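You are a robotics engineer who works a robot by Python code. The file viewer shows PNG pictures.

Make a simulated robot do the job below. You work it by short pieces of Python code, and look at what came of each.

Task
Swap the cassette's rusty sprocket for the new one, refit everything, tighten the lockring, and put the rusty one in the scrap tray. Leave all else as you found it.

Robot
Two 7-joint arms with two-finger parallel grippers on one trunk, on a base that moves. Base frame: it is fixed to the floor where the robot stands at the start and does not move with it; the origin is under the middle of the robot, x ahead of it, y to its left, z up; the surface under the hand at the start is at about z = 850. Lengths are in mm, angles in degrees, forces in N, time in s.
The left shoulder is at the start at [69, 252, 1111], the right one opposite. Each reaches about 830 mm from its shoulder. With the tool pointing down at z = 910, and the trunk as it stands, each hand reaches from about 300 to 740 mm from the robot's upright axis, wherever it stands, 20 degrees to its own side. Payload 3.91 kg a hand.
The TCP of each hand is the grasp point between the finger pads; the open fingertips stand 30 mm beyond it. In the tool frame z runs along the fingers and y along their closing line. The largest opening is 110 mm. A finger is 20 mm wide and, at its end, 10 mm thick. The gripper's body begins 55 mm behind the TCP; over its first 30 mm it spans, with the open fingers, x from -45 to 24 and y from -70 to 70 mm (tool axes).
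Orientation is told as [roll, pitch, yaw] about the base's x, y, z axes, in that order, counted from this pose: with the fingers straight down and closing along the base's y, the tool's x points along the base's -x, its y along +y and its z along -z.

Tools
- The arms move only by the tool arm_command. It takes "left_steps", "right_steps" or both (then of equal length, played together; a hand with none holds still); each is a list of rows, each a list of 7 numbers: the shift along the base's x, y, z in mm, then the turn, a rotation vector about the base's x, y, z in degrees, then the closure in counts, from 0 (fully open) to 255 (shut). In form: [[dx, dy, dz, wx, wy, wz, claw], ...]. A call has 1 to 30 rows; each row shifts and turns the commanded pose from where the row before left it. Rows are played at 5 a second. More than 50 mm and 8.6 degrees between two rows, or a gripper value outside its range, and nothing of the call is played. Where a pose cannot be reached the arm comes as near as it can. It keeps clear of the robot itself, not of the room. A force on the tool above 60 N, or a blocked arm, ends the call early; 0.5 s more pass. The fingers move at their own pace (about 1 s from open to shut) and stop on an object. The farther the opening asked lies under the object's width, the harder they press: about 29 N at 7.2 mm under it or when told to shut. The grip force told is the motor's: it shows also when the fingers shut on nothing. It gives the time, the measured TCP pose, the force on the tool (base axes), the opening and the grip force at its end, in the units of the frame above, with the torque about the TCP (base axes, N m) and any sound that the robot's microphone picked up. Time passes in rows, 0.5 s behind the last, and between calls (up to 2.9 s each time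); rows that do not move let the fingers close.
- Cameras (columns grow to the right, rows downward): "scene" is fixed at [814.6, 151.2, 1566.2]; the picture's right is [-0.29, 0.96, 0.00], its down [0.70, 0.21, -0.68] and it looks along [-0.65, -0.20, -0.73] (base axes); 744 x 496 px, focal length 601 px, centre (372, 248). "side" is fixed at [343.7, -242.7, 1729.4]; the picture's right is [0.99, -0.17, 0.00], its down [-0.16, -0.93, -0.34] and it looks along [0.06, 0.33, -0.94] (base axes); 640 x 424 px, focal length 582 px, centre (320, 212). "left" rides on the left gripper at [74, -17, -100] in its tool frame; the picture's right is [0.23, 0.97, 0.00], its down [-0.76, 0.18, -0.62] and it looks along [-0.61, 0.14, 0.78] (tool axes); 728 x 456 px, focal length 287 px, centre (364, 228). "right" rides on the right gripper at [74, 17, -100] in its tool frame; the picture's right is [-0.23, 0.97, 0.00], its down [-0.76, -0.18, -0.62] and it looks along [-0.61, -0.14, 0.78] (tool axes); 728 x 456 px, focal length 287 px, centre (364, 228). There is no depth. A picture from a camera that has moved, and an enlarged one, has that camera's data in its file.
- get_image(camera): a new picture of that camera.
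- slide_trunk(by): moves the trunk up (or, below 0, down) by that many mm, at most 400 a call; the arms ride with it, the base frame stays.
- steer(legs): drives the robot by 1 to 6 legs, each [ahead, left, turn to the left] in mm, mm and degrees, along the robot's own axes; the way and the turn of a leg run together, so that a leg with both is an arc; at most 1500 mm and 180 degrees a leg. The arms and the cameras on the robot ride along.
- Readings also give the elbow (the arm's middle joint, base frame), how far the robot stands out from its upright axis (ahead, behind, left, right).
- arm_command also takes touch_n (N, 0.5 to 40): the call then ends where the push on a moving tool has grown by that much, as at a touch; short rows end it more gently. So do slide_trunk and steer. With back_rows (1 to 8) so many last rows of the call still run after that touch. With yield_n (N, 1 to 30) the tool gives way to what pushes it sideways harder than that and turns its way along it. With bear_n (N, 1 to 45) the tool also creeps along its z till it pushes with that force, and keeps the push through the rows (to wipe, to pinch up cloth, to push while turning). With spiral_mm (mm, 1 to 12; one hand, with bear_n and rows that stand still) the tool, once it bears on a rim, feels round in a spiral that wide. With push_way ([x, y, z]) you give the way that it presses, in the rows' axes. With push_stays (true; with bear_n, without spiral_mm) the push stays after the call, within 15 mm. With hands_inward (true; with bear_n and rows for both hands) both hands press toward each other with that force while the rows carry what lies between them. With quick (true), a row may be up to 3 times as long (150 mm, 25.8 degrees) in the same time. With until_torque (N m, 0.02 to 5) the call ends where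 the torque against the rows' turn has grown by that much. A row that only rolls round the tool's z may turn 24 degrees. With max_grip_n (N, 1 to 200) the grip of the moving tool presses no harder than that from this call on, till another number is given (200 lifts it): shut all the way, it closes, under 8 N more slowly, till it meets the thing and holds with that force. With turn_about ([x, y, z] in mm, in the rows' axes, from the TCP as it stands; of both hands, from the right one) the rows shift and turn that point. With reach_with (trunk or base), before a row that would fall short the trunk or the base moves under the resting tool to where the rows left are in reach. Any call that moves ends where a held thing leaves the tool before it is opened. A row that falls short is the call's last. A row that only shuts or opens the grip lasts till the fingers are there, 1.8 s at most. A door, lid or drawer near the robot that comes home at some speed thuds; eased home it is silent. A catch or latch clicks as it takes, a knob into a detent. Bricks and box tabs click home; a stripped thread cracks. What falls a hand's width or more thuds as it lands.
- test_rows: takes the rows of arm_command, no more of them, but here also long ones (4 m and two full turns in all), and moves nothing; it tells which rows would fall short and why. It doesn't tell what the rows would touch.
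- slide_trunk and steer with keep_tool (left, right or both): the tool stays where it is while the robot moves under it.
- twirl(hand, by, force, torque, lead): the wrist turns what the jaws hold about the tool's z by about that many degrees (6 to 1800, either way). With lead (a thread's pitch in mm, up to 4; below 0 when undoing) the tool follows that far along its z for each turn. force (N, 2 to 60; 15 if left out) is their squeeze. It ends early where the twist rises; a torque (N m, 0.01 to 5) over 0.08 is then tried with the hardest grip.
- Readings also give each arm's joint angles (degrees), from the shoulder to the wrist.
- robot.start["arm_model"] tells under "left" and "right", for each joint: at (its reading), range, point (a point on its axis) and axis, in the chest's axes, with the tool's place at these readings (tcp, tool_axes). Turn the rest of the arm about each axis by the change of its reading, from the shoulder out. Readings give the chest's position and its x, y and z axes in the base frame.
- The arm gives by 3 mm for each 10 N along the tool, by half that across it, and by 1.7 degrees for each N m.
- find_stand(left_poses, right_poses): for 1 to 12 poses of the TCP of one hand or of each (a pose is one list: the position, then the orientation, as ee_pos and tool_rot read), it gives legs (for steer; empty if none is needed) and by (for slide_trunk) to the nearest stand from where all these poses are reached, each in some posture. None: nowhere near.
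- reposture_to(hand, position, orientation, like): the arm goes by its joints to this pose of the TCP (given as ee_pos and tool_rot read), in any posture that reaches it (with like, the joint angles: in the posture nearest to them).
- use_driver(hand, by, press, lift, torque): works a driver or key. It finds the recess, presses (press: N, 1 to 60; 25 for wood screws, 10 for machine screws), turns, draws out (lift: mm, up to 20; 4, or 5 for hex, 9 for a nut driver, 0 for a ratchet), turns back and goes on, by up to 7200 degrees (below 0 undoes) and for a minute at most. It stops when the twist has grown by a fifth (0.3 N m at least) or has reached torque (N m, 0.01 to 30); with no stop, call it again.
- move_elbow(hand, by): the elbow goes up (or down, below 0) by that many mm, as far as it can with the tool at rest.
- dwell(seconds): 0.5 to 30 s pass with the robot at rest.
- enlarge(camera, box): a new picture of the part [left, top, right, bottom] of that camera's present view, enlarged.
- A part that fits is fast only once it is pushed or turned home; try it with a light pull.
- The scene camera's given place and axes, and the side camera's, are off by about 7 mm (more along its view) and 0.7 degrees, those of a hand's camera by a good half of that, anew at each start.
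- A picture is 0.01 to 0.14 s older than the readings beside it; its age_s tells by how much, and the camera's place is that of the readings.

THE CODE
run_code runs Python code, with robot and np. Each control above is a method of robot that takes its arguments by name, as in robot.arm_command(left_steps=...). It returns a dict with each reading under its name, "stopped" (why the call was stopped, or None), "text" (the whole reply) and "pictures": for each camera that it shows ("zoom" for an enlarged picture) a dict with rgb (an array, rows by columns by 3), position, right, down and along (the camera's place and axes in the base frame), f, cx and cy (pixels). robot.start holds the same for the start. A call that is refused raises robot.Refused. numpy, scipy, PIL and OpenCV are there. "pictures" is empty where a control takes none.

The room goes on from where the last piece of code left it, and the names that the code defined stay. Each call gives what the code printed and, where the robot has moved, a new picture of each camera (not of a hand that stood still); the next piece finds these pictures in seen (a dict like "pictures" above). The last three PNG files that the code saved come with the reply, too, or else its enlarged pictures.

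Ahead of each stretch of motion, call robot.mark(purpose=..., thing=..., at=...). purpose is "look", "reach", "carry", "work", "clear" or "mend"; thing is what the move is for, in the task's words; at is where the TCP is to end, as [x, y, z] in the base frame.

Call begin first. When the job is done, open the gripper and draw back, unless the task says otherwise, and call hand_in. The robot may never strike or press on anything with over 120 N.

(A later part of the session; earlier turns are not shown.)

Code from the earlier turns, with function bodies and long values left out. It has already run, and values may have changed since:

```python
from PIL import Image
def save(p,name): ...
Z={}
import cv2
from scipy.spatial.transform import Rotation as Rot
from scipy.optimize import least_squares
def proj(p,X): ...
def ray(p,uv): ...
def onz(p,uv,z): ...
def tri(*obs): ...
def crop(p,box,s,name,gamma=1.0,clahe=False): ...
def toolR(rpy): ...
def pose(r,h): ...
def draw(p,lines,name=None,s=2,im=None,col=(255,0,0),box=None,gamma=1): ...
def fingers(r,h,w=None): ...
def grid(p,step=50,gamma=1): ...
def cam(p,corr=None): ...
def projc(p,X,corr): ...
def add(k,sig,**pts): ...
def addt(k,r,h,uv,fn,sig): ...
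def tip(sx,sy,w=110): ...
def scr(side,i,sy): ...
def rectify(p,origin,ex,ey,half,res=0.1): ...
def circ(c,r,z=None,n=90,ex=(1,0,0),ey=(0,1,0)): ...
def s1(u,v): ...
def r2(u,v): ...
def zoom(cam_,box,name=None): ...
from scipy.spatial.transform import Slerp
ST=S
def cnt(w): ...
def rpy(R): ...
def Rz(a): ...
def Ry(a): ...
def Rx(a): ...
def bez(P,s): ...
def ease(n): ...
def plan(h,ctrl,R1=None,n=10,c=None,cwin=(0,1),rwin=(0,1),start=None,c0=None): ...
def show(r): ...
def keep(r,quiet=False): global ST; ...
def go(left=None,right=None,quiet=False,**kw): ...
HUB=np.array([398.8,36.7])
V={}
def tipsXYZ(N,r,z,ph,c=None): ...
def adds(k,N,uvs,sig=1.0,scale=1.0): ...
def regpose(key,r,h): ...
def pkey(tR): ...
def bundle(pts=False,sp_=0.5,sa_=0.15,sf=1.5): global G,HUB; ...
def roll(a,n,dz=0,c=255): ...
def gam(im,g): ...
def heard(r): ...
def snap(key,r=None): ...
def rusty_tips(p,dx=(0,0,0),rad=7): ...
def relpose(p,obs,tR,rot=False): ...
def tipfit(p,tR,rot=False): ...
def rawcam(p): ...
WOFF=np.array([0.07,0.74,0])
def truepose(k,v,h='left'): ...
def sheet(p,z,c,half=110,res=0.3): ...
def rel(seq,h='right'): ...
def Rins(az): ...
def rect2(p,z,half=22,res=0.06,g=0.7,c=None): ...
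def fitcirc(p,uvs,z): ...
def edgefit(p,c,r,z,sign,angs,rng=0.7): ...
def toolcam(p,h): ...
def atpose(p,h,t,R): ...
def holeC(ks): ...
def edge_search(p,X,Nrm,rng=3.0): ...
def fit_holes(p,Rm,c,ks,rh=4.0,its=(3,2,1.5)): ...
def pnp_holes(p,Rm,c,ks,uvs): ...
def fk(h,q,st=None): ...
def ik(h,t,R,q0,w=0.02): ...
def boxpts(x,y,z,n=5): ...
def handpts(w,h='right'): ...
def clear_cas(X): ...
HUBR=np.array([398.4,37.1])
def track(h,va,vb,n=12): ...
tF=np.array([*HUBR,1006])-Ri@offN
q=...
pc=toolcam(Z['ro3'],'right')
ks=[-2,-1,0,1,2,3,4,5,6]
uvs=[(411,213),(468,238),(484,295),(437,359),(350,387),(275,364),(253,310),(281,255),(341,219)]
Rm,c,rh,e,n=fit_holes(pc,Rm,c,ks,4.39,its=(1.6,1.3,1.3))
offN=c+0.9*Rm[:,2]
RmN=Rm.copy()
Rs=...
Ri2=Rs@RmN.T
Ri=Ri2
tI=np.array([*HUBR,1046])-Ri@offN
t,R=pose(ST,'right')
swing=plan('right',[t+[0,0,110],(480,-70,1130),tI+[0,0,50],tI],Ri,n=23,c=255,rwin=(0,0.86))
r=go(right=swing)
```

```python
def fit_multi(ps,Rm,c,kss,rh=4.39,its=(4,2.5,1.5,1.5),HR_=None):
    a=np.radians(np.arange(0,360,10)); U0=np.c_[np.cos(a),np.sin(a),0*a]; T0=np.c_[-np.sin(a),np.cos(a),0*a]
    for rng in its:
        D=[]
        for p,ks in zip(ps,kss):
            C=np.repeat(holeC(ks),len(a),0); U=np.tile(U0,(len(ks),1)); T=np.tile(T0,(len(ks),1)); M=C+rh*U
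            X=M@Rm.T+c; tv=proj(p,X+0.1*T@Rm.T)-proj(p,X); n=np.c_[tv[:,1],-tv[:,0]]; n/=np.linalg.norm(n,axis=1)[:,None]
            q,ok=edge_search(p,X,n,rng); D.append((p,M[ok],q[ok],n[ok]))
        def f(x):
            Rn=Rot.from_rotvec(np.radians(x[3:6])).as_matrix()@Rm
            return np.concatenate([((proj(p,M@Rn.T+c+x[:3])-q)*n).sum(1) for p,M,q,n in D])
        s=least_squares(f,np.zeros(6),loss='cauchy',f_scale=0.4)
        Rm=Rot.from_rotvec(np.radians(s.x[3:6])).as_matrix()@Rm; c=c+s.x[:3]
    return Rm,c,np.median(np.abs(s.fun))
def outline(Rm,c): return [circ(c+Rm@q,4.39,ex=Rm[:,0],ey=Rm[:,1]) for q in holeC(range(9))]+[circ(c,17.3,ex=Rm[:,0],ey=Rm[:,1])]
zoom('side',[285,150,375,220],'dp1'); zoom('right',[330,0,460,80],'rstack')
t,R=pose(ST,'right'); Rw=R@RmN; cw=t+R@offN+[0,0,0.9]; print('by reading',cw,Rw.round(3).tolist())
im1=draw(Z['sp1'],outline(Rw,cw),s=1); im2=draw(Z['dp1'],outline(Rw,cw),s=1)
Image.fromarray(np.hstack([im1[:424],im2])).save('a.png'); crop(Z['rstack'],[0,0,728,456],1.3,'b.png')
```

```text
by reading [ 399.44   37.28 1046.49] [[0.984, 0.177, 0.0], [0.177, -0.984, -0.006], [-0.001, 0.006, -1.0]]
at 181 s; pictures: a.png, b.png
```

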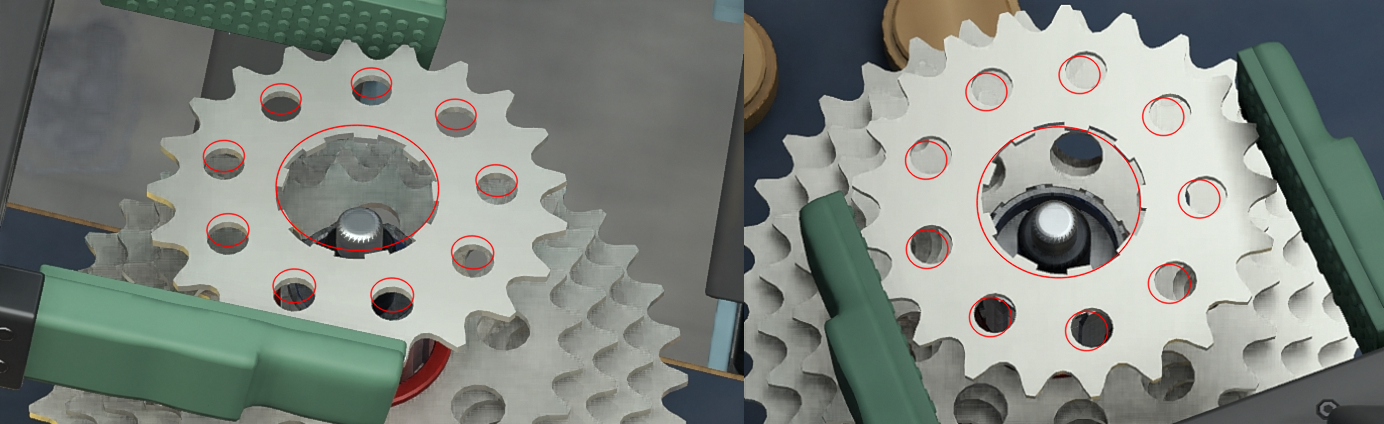

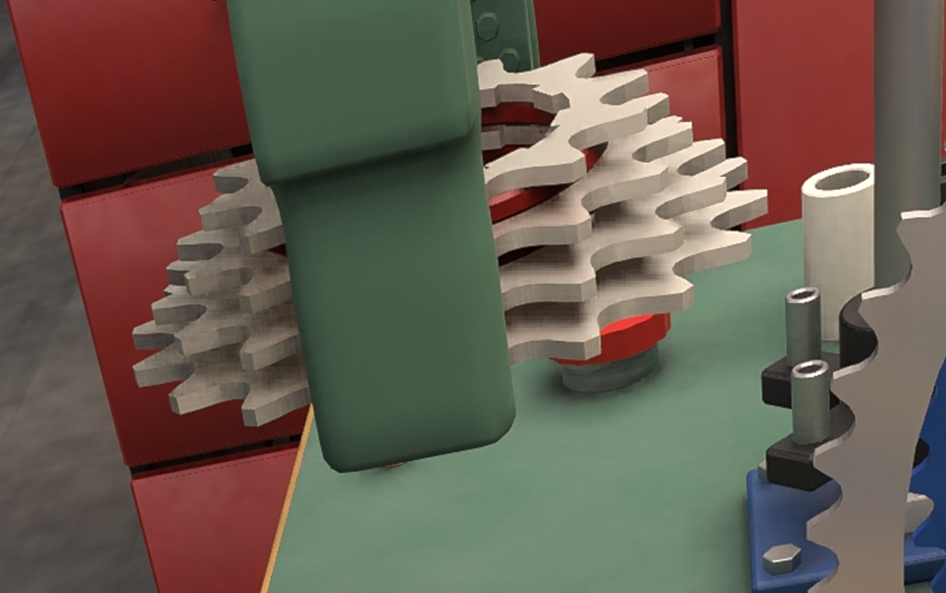

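```python
def measure_new(ks_,kd_,c0,R0w):
    Rw,cw,e=fit_multi([Z[ks_],Z[kd_]],R0w,c0,[range(9),range(9)],its=(6,4,2.5,1.5,1.5))
    print('centre',cw,'err',cw[:2]-HUB,'tilt/spin',Rot.from_matrix(Rw@Rs.T).as_rotvec(degrees=True),e)
    im1=draw(Z[ks_],outline(Rw,cw),s=1); im2=draw(Z[kd_],outline(Rw,cw),s=1); Image.fromarray(np.hstack([im1[:424],im2])).save('a.png')
    return Rw,cw
Rw1,cw1=measure_new('sp1','dp1',cw+[0.9,0.9,-1],Rw)
for k in('sn1','si2','di2'):
    print(k,edgefit(Z[k],HUB,14.4,1014.0,0,np.arange(0,360,4),0.5))
```

```text
centre [ 401.12   37.87 1045.95] err [2.39 0.13] tilt/spin [-0.33  0.12  0.11] 0.25244689099512346
sn1 (array([399.22,  37.87]), np.float64(14.34052664987043), np.float64(0.1575989357574965), 76)
si2 (array([399.19,  37.81]), np.float64(14.33342240562914), np.float64(0.179568302574161), 77)
di2 (array([398.71,  38.43]), np.float64(14.400402996459542), np.float64(0.0416831487172189), 89)
at 181 s; pictures: a.png
```

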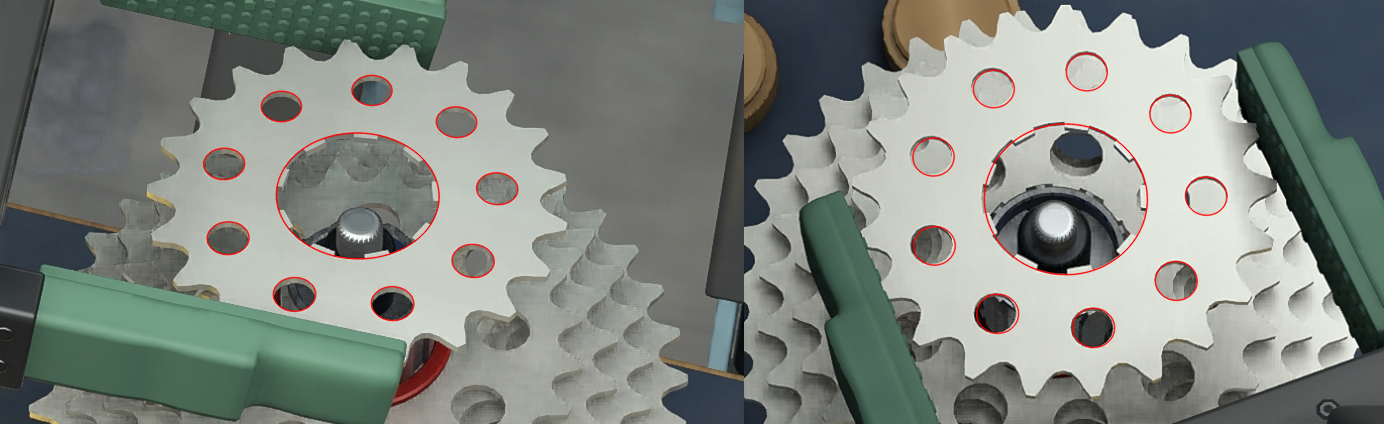

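```python
t,R=pose(ST,'right')
rows=plan('right',[t+[-2.1,0.2,-8],t+[-2.1,0.2,-28]],Rot.from_rotvec([0.3,-0.1,-0.1],degrees=True).as_matrix()@R,n=7,c=255)
r=go(right=rows); heard(r); print(r['right_elbow']); snap('new_low')
zoom('scene',[335,265,425,340],'sp2'); zoom('side',[285,155,375,225],'dp2'); zoom('right',[310,160,430,250],'rp2')
Rw2,cw2=measure_new('sp2','dp2',cw1+[-2.1,0.2,-28],Rs)
Image.fromarray(np.hstack([rect2(Z[k],1014.0,res=0.08) for k in('sp2','dp2')])).save('b.png')
```

```text
L [399.5, 229.6, 1085.7] [0.1, -0.2, -0.2] F [-0.1, -0.7, -1.8] M [0.02, 0.0, 0.01] w 74.8 g 28.7 J [135.8, 53.3, -80.9, 121.1, 111.4, -103.8, 71.2]
R [399.9, 21.7, 1023.3] [-0.2, 79.2, -80.7] F [0.2, -0.1, -0.5] M [0.0, -0.03, -0.01] w 86.9 g 29.0 J [111.8, 42.3, -93.3, 118.5, -24.7, 23.7, -76.3]
t 183.3 stopped: None
[]
[331.6, -452.4, 1087.4]
centre [ 397.45   38.16 1017.48] err [-1.28  0.41] tilt/spin [ 0.04  0.2  -0.21] 0.2730495632708927
at 183 s; pictures: scene, right, side, a.png, b.png
```

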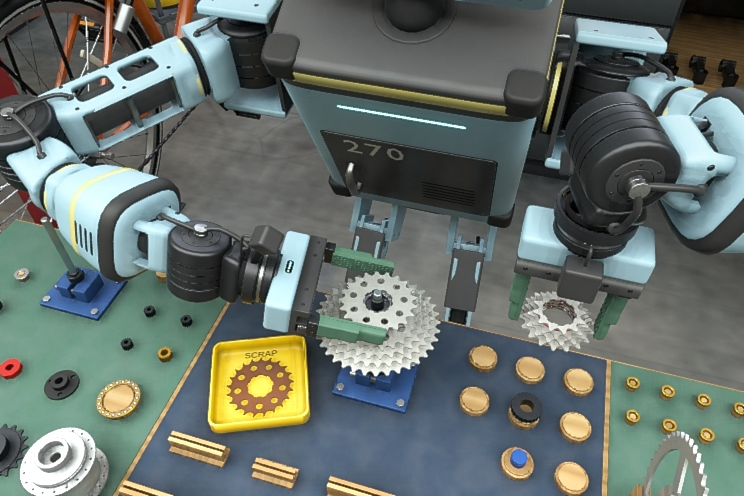

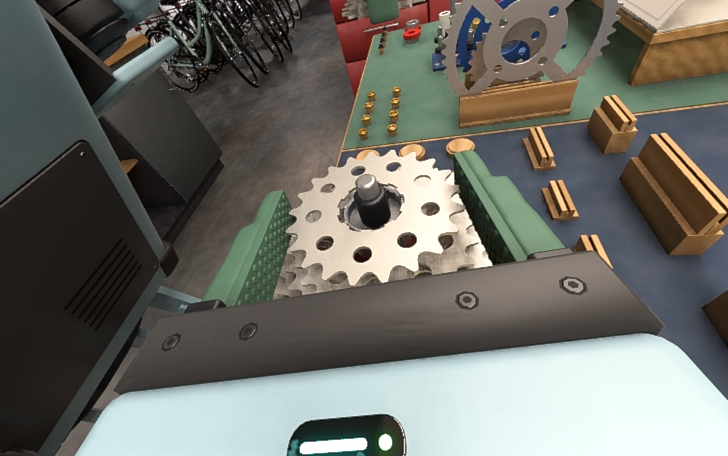

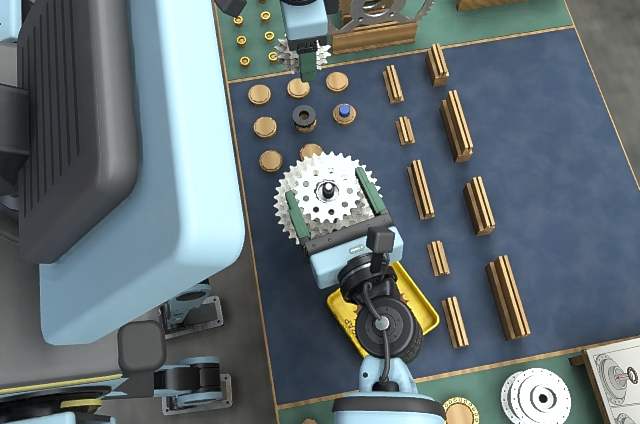

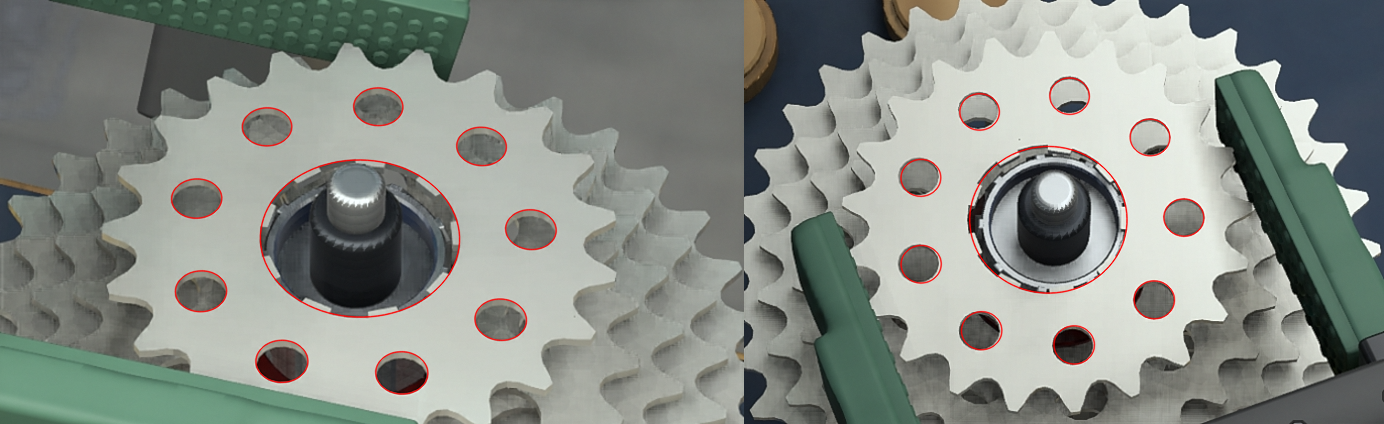

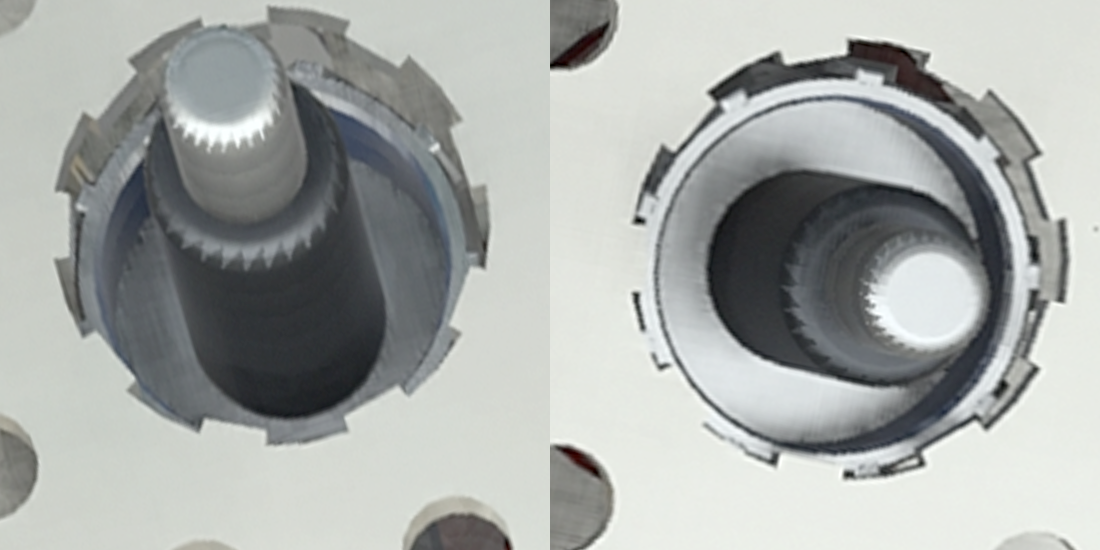

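```python
rows=[[1.0,-0.15,-0.2,0,-0.1,0.1,255],[0.5,-0.1,-0.4,0,-0.1,0.1,255]]+[[0,0,-1,0,0,0,255]]*4+[[0,0,-1.5,0,0,0,255]]*4
r=go(right=rows,touch_n=7); heard(r); print(r['right_elbow']); snap('new_in')
zoom('scene',[335,270,425,345],'sp3'); zoom('side',[285,155,375,225],'dp3'); zoom('right',[310,150,430,250],'rp3')
try: Rw3,cw3=measure_new('sp3','dp3',np.array([*HUB,cw2[2]-(V['new_low']['right_ee_pos'][2]-r['right_ee_pos'][2])]),Rs)
except Exception as ex: print(ex)
```

```text
L [399.5, 229.6, 1085.7] [0.1, -0.2, -0.2] F [0.3, 0.2, -2.7] M [0.0, 0.03, 0.03] w 74.8 g 29.7 J [135.8, 53.3, -80.9, 121.1, 111.4, -103.8, 71.2]
R [401.8, 20.8, 1013.9] [0.0, 79.1, -80.1] F [-0.9, 0.3, -0.3] M [0.01, -0.01, 0.01] w 86.9 g 28.6 J [110.3, 42.1, -93.3, 117.6, -25.3, 24.3, -77.4]
t 185.6 stopped: None
[]
[332.2, -452.1, 1080.6]
centre [ 399.05   37.88 1006.98] err [0.32 0.13] tilt/spin [ 0.05  0.2  -0.21] 0.27126072147944874
at 186 s; pictures: scene, right, side, a.png
```

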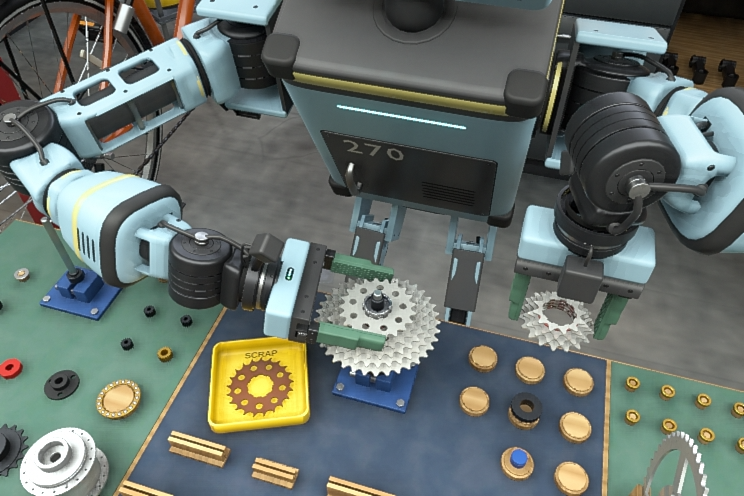

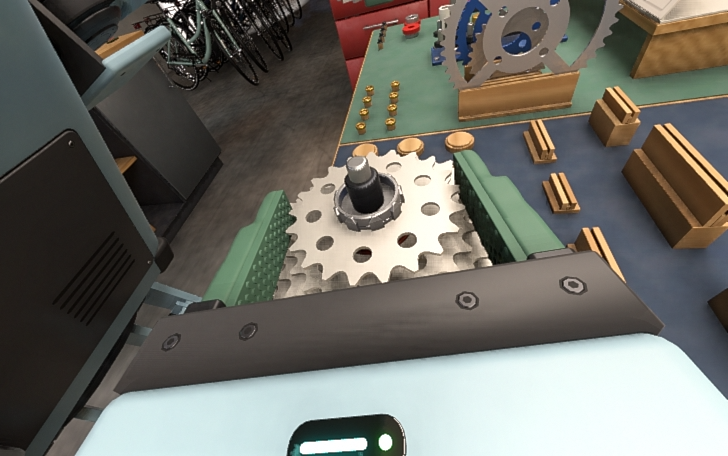

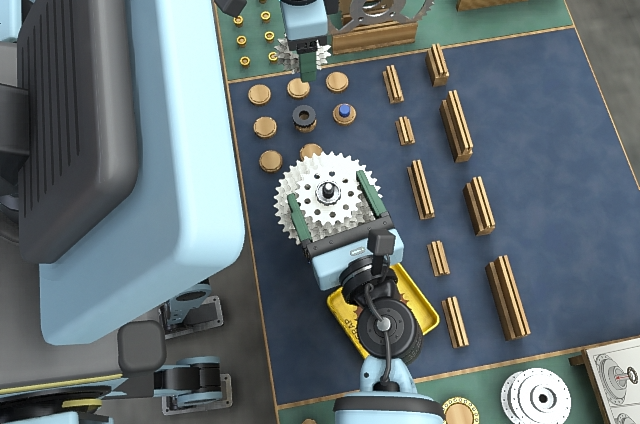

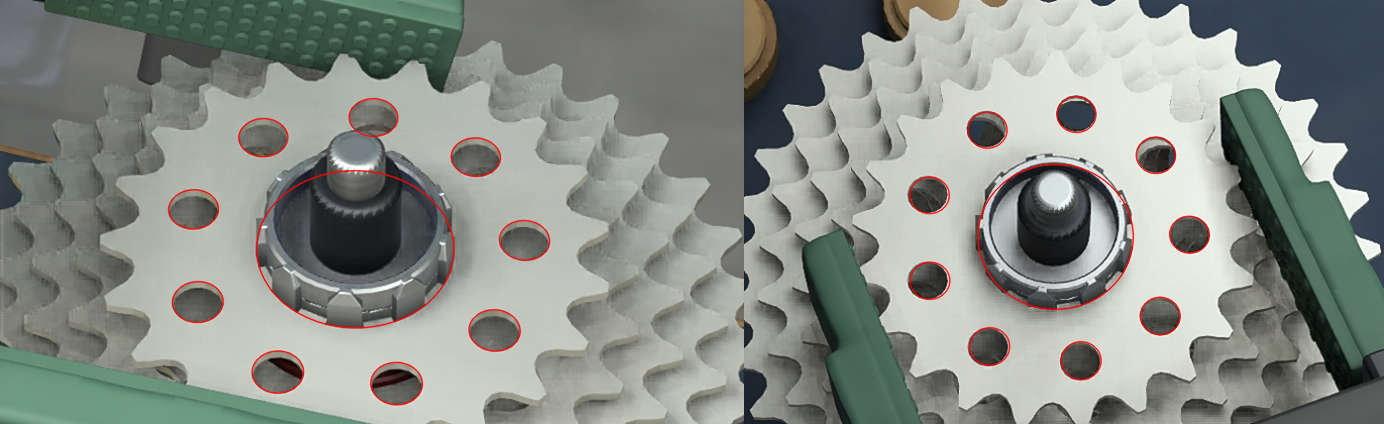

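```python
RW=np.array([428,-140,1095.])
robot.mark(purpose='clear',thing='new sprocket',at=RW.tolist())
r=go(right=[[0,0,0,0,0,0,cnt(104)]]); heard(r)
t,R=pose(ST,'right')
rows=plan('right',[t+[3,-15,45],t+[15,-80,75],RW],None,n=11,c=0)
q=np.array(ST['right_joint angles'],float); tc=t.copy()
for i,row in enumerate(rows):
    tc=tc+row[:3]; q,e=ik('right',tc,R,q); pp=fk('right',q)[2]
    if i%2==0: print(tc.round(0),round(clear_cas(handpts(104)@R.T+tc),1),'elbow',pp[3].round(0),q.round(0),round(e,1))
print(robot.test_rows(right_steps=rows)['text'])
zoom('scene',[335,270,425,345],'sp4'); zoom('right',[300,150,440,270],'rp4')
```

```text
L [399.5, 229.6, 1085.7] [0.1, -0.2, -0.2] F [-0.1, -1.1, -1.2] M [0.0, -0.02, 0.01] w 74.8 g 29.2 J [135.8, 53.3, -80.9, 121.1, 111.4, -103.8, 71.2]
R [401.8, 20.8, 1013.9] [2.7, 79.1, -77.4] F [-0.3, -0.3, -0.2] M [0.02, -0.01, -0.03] w 103.6 g 0.2 J [110.1, 42.1, -93.1, 117.7, -25.5, 24.2, -77.7]
t 186.2 stopped: None
['left_mean force: [-0.16, 0.42, -1.08]', 'right_mean force: [-0.04, 0.2, -0.12]']
[ 402.   19. 1018.] 6.3 elbow [ 331. -454. 1083.] [111.  42. -93. 118. -25.  24. -77.] 0.0
[ 405.    4. 1042.] 31.2 elbow [ 323. -467. 1097.] [113.  45. -92. 119. -24.  27. -75.] 0.0
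[ 412.  -36. 1069.] 61.9 elbow [ 300. -493. 1109.] [116.  51. -89. 119. -21.  34. -75.] 0.0
[ 420.  -85. 1087.] 95.1 elbow [ 270. -519. 1114.] [116.  58. -87. 117. -19.  42. -76.] 0.0
[ 426. -125. 1094.] 119.9 elbow [ 247. -534. 1116.] [116.  62. -86. 115. -17.  49. -77.] 0.0
[ 428. -140. 1095.] 130.1 elbow [ 239. -539. 1116.] [116.  64. -85. 114. -16.  52. -78.] 0.0
every row is in reach
at 186 s; pictures: scene, right, side, 309_zoom.png, 310_zoom.png
```

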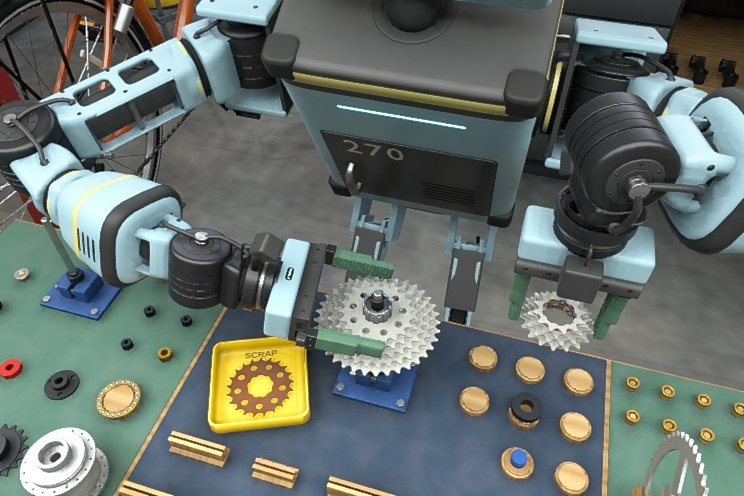

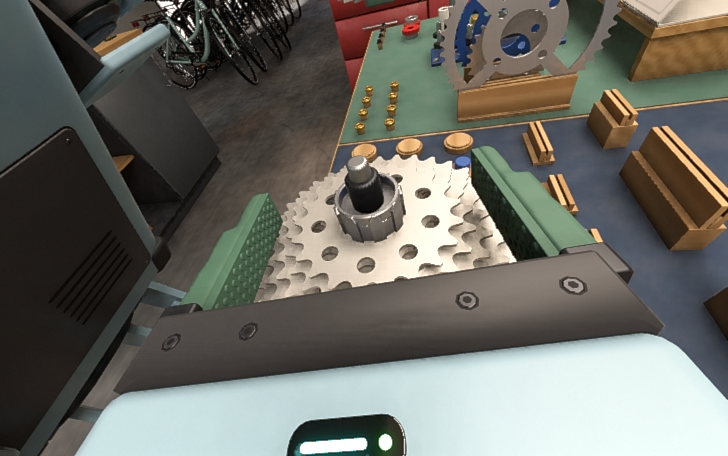

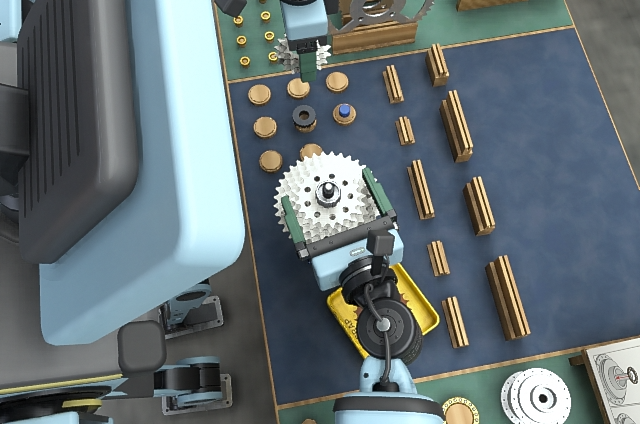

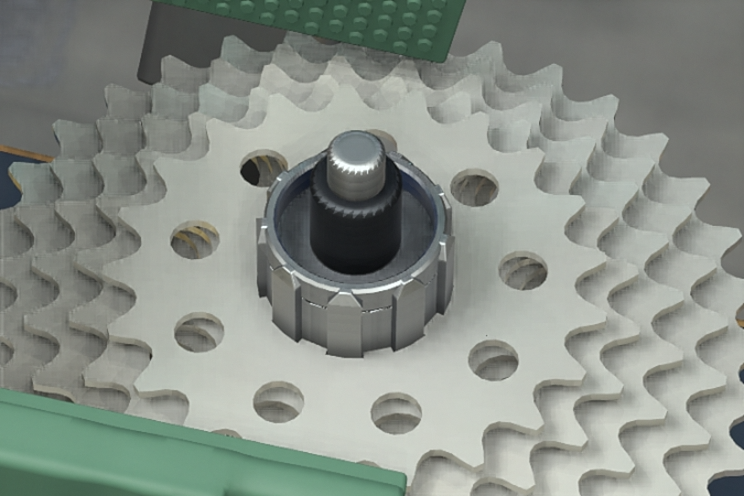

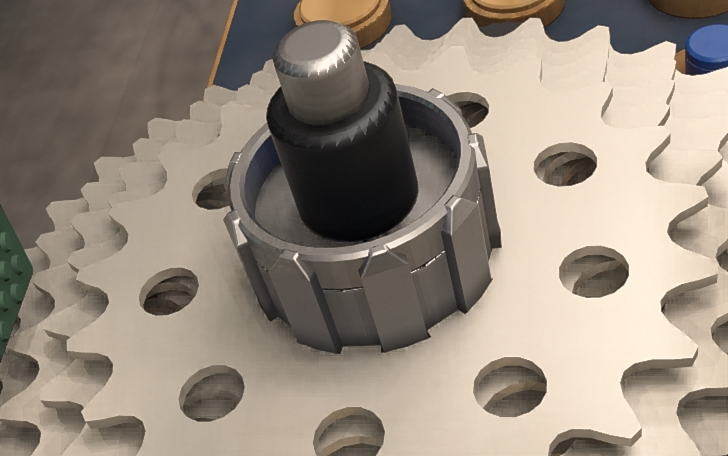

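```python
r=go(right=rows); heard(r); print(r['right_elbow']); snap('new_done')
zoom('scene',[335,265,425,345],'sp5'); zoom('side',[285,158,375,232],'dp5'); zoom('left',[250,50,510,270],'lj7')
Rw5,cw5=measure_new('sp5','dp5',np.array([*HUB,997.7]),Rs)
# the rusty one by the same method (scene only, centre held on the hub)
for k in('sk1','sp5'):
    Rq,cq,e=fit_multi([Z[k]],Rs,np.array([*HUB,997.7]),[range(9)],its=(3,2,1.5)); o,d=cam(Z[k])[0],cq-cam(Z[k])[0]; print(k,cq,(o+d*(HUB[0]-o[0])/d[0]),e)
d=np.abs(Z['lj7']['rgb'].astype(int)-Z['lj5']['rgb'].astype(int)).max(2); Image.fromarray(np.hstack([Z['lj7']['rgb'],np.dstack([np.clip(d*3,0,255).astype(np.uint8)]*3)])).save('b.png')
```

```text
L [399.4, 229.7, 1085.7] [0.1, -0.2, -0.2] F [0.2, -0.1, -0.3] M [-0.01, 0.02, -0.02] w 74.8 g 29.6 J [136.2, 53.2, -80.7, 121.0, 111.7, -104.1, 71.3]
R [427.4, -141.0, 1096.2] [2.4, 79.1, -77.5] F [0.1, 0.1, 0.0] M [0.0, -0.02, 0.0] w 109.0 g 0.2 J [117.5, 64.3, -86.3, 113.9, -15.4, 52.0, -78.1]
t 188.9 stopped: None
[]
[241.0, -538.1, 1116.7]
centre [398.74  37.89 997.92] err [0.02 0.14] tilt/spin [ 0.21  0.28 -0.26] 0.2741257562881446
sk1 [399.12  37.89 998.44] [398.72  37.78 997.9 ] 0.22285546012242607
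sp5 [399.25  38.01 998.61] [398.72  37.87 997.89] 0.23301737335395556
at 189 s; pictures: scene, right, side, a.png, b.png
```

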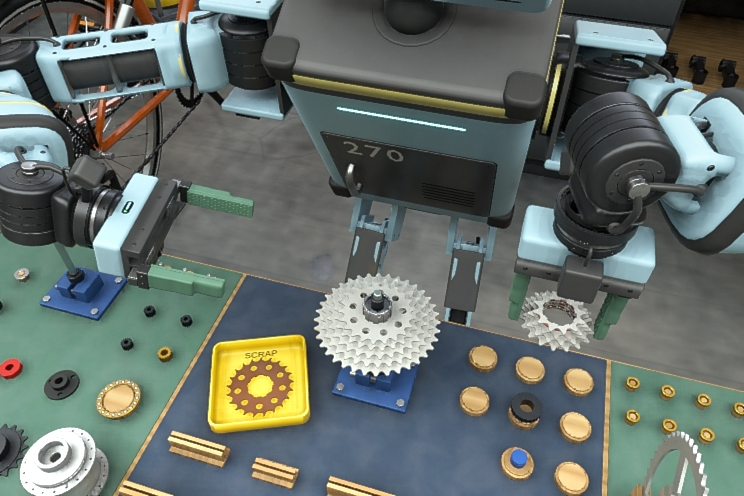

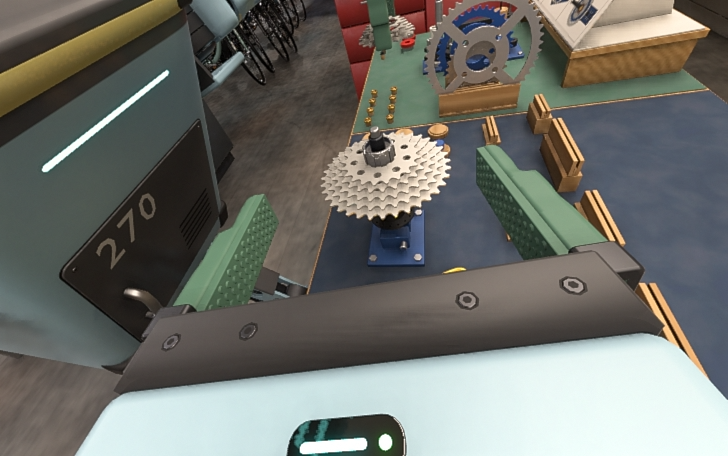

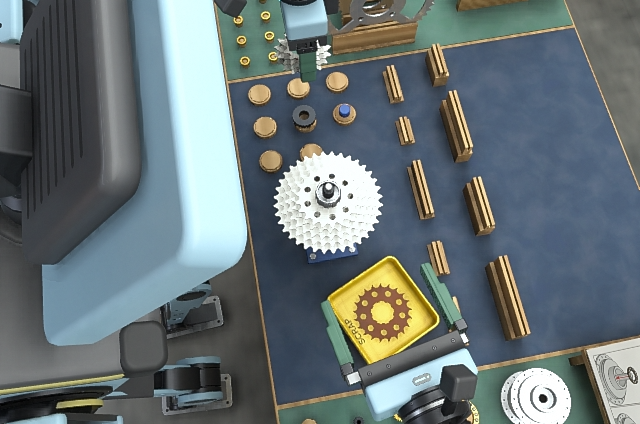

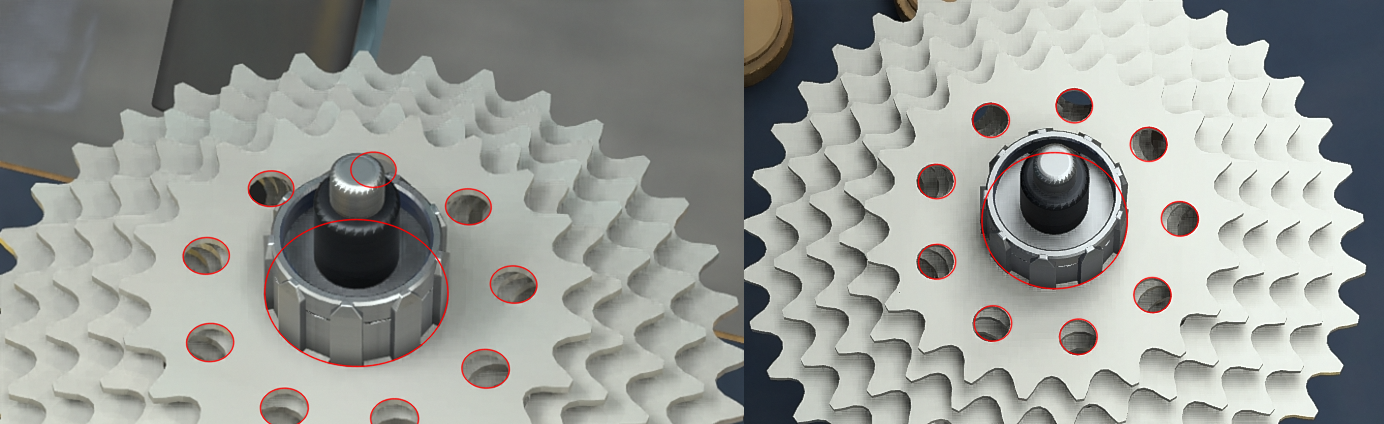

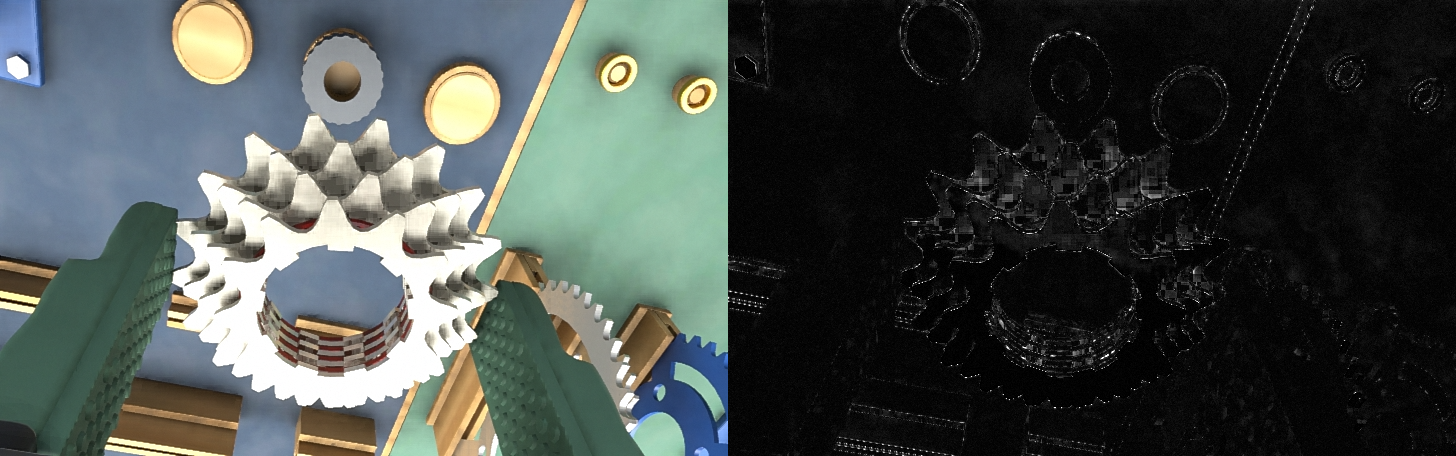

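```python
robot.mark(purpose='carry',thing='the four sprockets with their spacers',at=[399.2,37.2,1029.2])
t,R=pose(ST,'left'); e=t+[0,-192,-38]
rows=plan('left',[e+[0,120,38],e+[0,10,45],e+[0,0,55],e+[0,0,45],e+[0,0,2.5]],None,n=22,c=255)
P=np.cumsum(np.array(rows)[:,:3],0)+t-e; print(P[-9:])
r=go(left=rows); heard(r); snap('st_back')
zoom('left',[250,50,510,270],'lq1'); zoom('scene',[325,250,435,340],'sq1'); zoom('left',[200,0,560,280],'lq1w')
```

```text
[[ 0.   31.29 45.42]
 [ 0.   17.07 45.08]
 [ 0.    5.11 40.65]
 [ 0.    0.83 30.24]
 [ 0.    0.13 20.55]
 [ 0.    0.02 12.77]
 [ 0.    0.    7.1 ]
 [ 0.    0.    3.66]
 [ 0.    0.    2.5 ]]
L [399.4, 35.8, 1049.3] [0.1, -0.2, -0.2] F [-0.9, -0.7, -1.9] M [0.01, 0.0, 0.0] w 74.8 g 29.2 J [135.0, 20.9, -85.4, 110.6, 108.0, -94.2, 90.9]
R [427.5, -141.0, 1096.0] [2.4, 79.1, -77.5] F [-0.8, 1.0, 1.1] M [0.0, -0.02, 0.02] w 109.0 g 0.0 J [117.8, 64.3, -86.2, 114.0, -15.4, 52.1, -77.9]
t 193.6 stopped: None
[]
at 194 s; pictures: scene, left, side, 326_zoom.png, 327_zoom.png, 328_zoom.png
```

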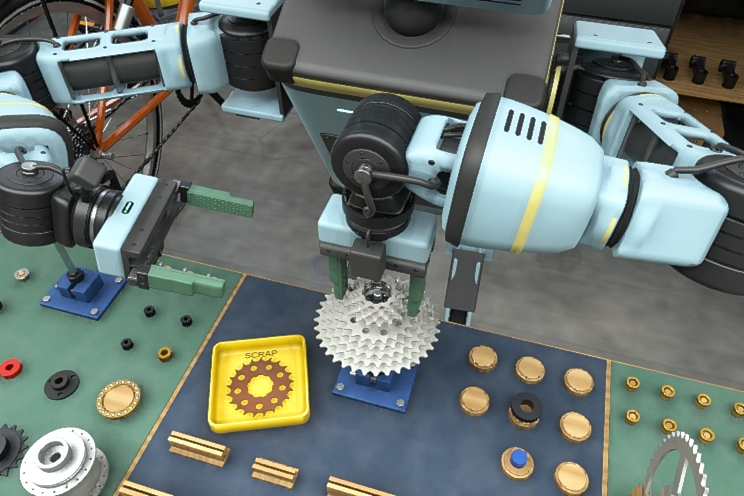

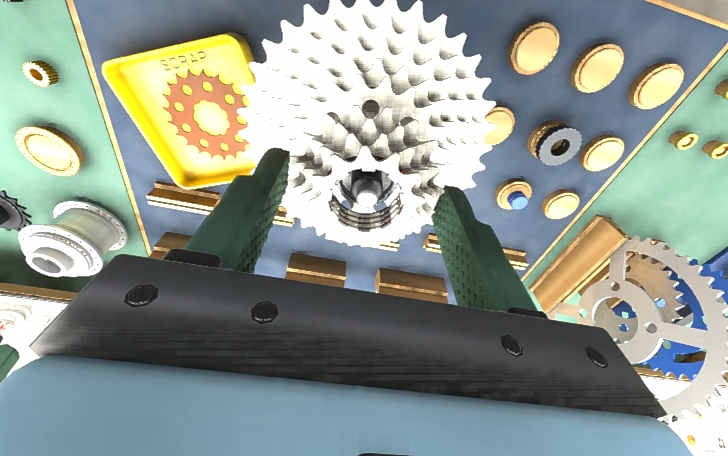

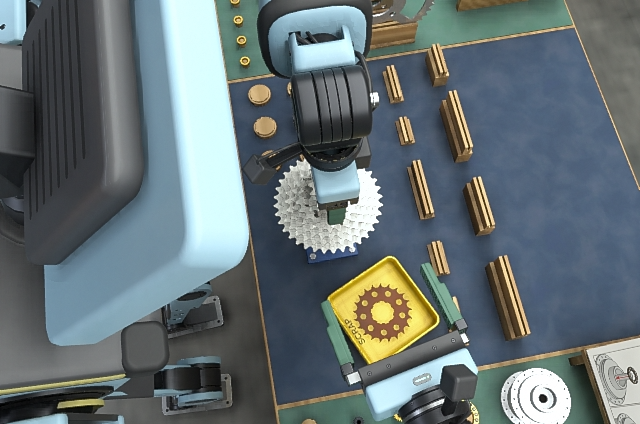

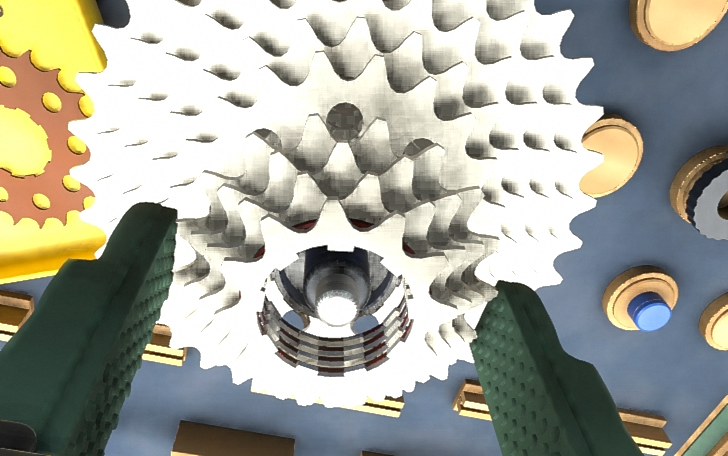

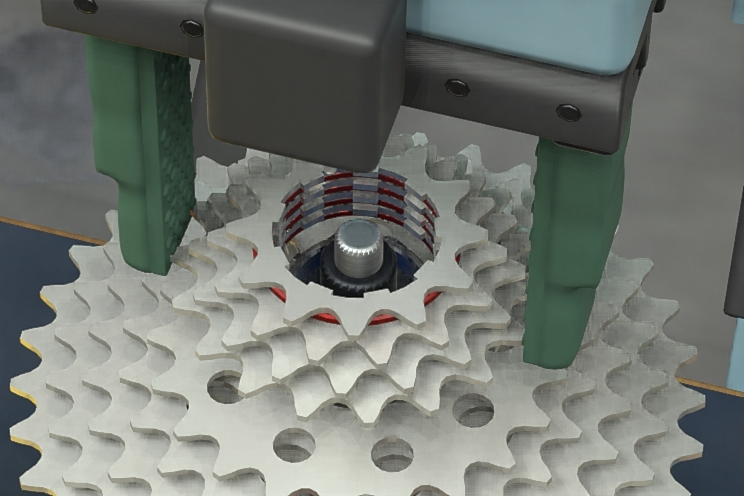

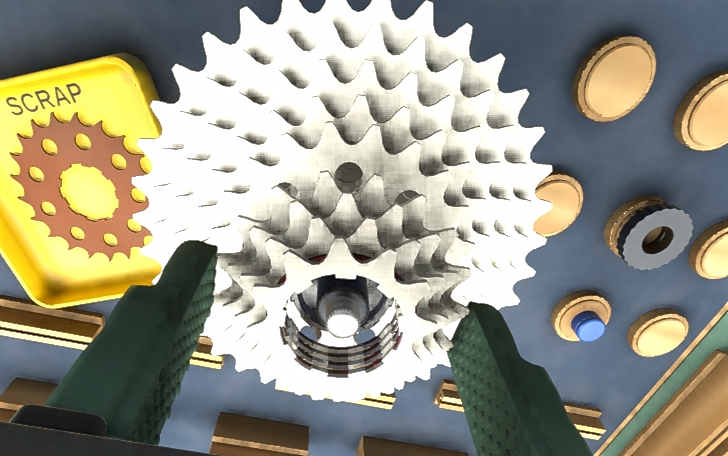

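```python
def tmatch(pa,uva,pb,uvb,hw=9,sr=14,ch=None):
    def g(p):
        im=p['rgb'].astype(np.float32); return im[...,2] if ch==2 else im.mean(2)
    A=cv2.getRectSubPix(g(pa),(2*hw+1,2*hw+1),(float(uva[0]-.5),float(uva[1]-.5)))
    B=cv2.getRectSubPix(g(pb),(2*(hw+sr)+1,)*2,(float(uvb[0]-.5),float(uvb[1]-.5)))
    m=cv2.matchTemplate(B,A,cv2.TM_CCOEFF_NORMED); j,i=np.unravel_index(m.argmax(),m.shape)
    if not(0<i<2*sr and 0<j<2*sr): return None,0
    dx=0.5*(m[j,i-1]-m[j,i+1])/(m[j,i-1]-2*m[j,i]+m[j,i+1]); dy=0.5*(m[j-1,i]-m[j+1,i])/(m[j-1,i]-2*m[j,i]+m[j+1,i])
    return np.array(uvb)+[i-sr+dx,j-sr+dy],m.max()
def hand_shift(la,sa,lb,sb,ta,Ra,guess,spts):
    """translation of the left hand between two states, from the 36-tooth tips (hand camera) and points on the gripper (scene)"""
    pa=atpose(Z[la],'left',ta,Ra); T=tipsXYZ(36,74.3,980.8,5); ob=[]
    for X in T:
        ua=proj(pa,X)[0]
        if not(15<ua[0]<710 and 12<ua[1]<240): continue
        ub,sc=tmatch(pa,ua,Z[lb],proj(atpose(Z[lb],'left',ta+guess,Ra),X)[0],hw=9,sr=10,ch=2)
        if sc>0.93: ob.append((X,ub))
    os_=[]
    for q in spts:
        X=ta+Ra@np.array(q,float); ub,sc=tmatch(Z[sa],proj(Z[sa],X)[0],Z[sb],proj(Z[sb],X+guess)[0],hw=14,sr=16)
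        if sc>0.8: os_.append((X,ub))
    def f(d):
        pb=atpose(Z[lb],'left',ta+d,Ra)
        return np.r_[np.concatenate([proj(pb,X)[0]-u for X,u in ob]),np.concatenate([proj(Z[sb],X+d)[0]-u for X,u in os_])]
    s=least_squares(f,guess,loss='soft_l1',f_scale=0.5); print('shift',s.x,'n',len(ob),len(os_),'res',np.median(np.abs(s.fun)).round(2),s.fun[-2*len(os_):].round(1)); return s.x
ta=np.array([399.17,37.16,1029.2])+WOFF; Ra=pose(V['st_grip'],'left')[1]
tip12=[Ra.T@(X-ta) for X in tipsXYZ(12,25.5,1014.26,15.2)[[0,1,11,10,2]]]+[Ra.T@(X-ta) for X in tipsXYZ(18,37.5,1001.6,0)[[0,1,17,16,2]]]
d1=hand_shift('lj3w','sj3','lj4w','sj4',ta,Ra,np.array([0,0,18.]),tip12)
d2=hand_shift('lj3w','sj3','lq1w','sq1',ta,Ra,np.array([0,-1.5,20.5]),tip12)
d21=hand_shift('lj4w','sj4','lq1w','sq1',ta+d1,Ra,d2-d1,tip12); print(d1+d21)
```

```text
shift [-0.65  0.94 18.3 ] n 11 10 res 0.33 [ 0.2 -0.3 -0.   0.1  0.3 -0.2 -0.2 -0.1 -0.4 -0.2  0.2 -0.3 -0.1 -0.6 -0.3  0.6  0.6 -0.3  0.2 -0.5]
shift [ 0.42 -0.45 21.08] n 10 9 res 0.27 [ 0.2 -0.7  0.1 -0.2  0.3 -0.8  0.1 -0.4 -0.  -0.3 -0.2  1.5  0.2 -0.  -0.3  1.6  0.2 -0.2]
shift [ 1.07 -1.4   2.69] n 13 8 res 0.11 [-0.  -0.2 -0.1 -0.2 -0.1 -0.3 -0.  -0.2  0.1  0.  -0.1  3.9  0.1  0.8  0.   0.4]
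[ 0.42 -0.46 20.99]
at 194 s; pictures: none, as the robot has not moved
```

```python
rows=[[-0.3,0.35,-1,0,0,0,255],[-0.2,0.25,-1.5,0,0,0,255]]+[[0,0.04,-1.5,0,0,0,255]]*11+[[0,0,-1,0,0,0,255]]*6
r=go(left=rows,touch_n=7); heard(r); snap('st_in')
zoom('left',[250,50,510,270],'lq2'); zoom('scene',[325,260,435,350],'sq2'); zoom('left',[200,0,560,280],'lq2w')
try: hand_shift('lj3w','sj3','lq2w','sq2',ta,Ra,np.array([0,0,max(0,r['left_ee_pos'][2]-1029.2)]),tip12)
except Exception as ex: print(ex)
```

```text
L [399.7, 37.1, 1044.2] [0.0, -0.2, -0.2] F [-0.1, -0.4, 0.9] M [-0.03, 0.04, 0.03] w 74.8 g 28.8 J [134.3, 21.2, -85.6, 111.3, 107.2, -93.8, 91.1]
R [427.4, -140.9, 1096.0] [2.4, 79.1, -77.5] F [-0.1, -0.2, 0.3] M [0.0, -0.05, 0.0] w 109.0 g 0.1 J [117.8, 64.3, -86.2, 114.0, -15.4, 52.1, -77.9]
t 195.8 stopped: stopped in row 8 (left hand): the force on the tool changed by as much as was asked; the commanded pose now lies on the row's line, as far along as the tool got
[]
shift [ 0.09  0.54 15.02] n 12 8 res 0.19 [-0.  -0.5 -0.  -0.2 -0.1 -0.3 -0.  -0.1 -1.1 -1.   0.2  0.4  0.1 -0.   0.2 -0.1]
at 196 s; pictures: scene, left, side, 335_zoom.png, 336_zoom.png, 337_zoom.png
```

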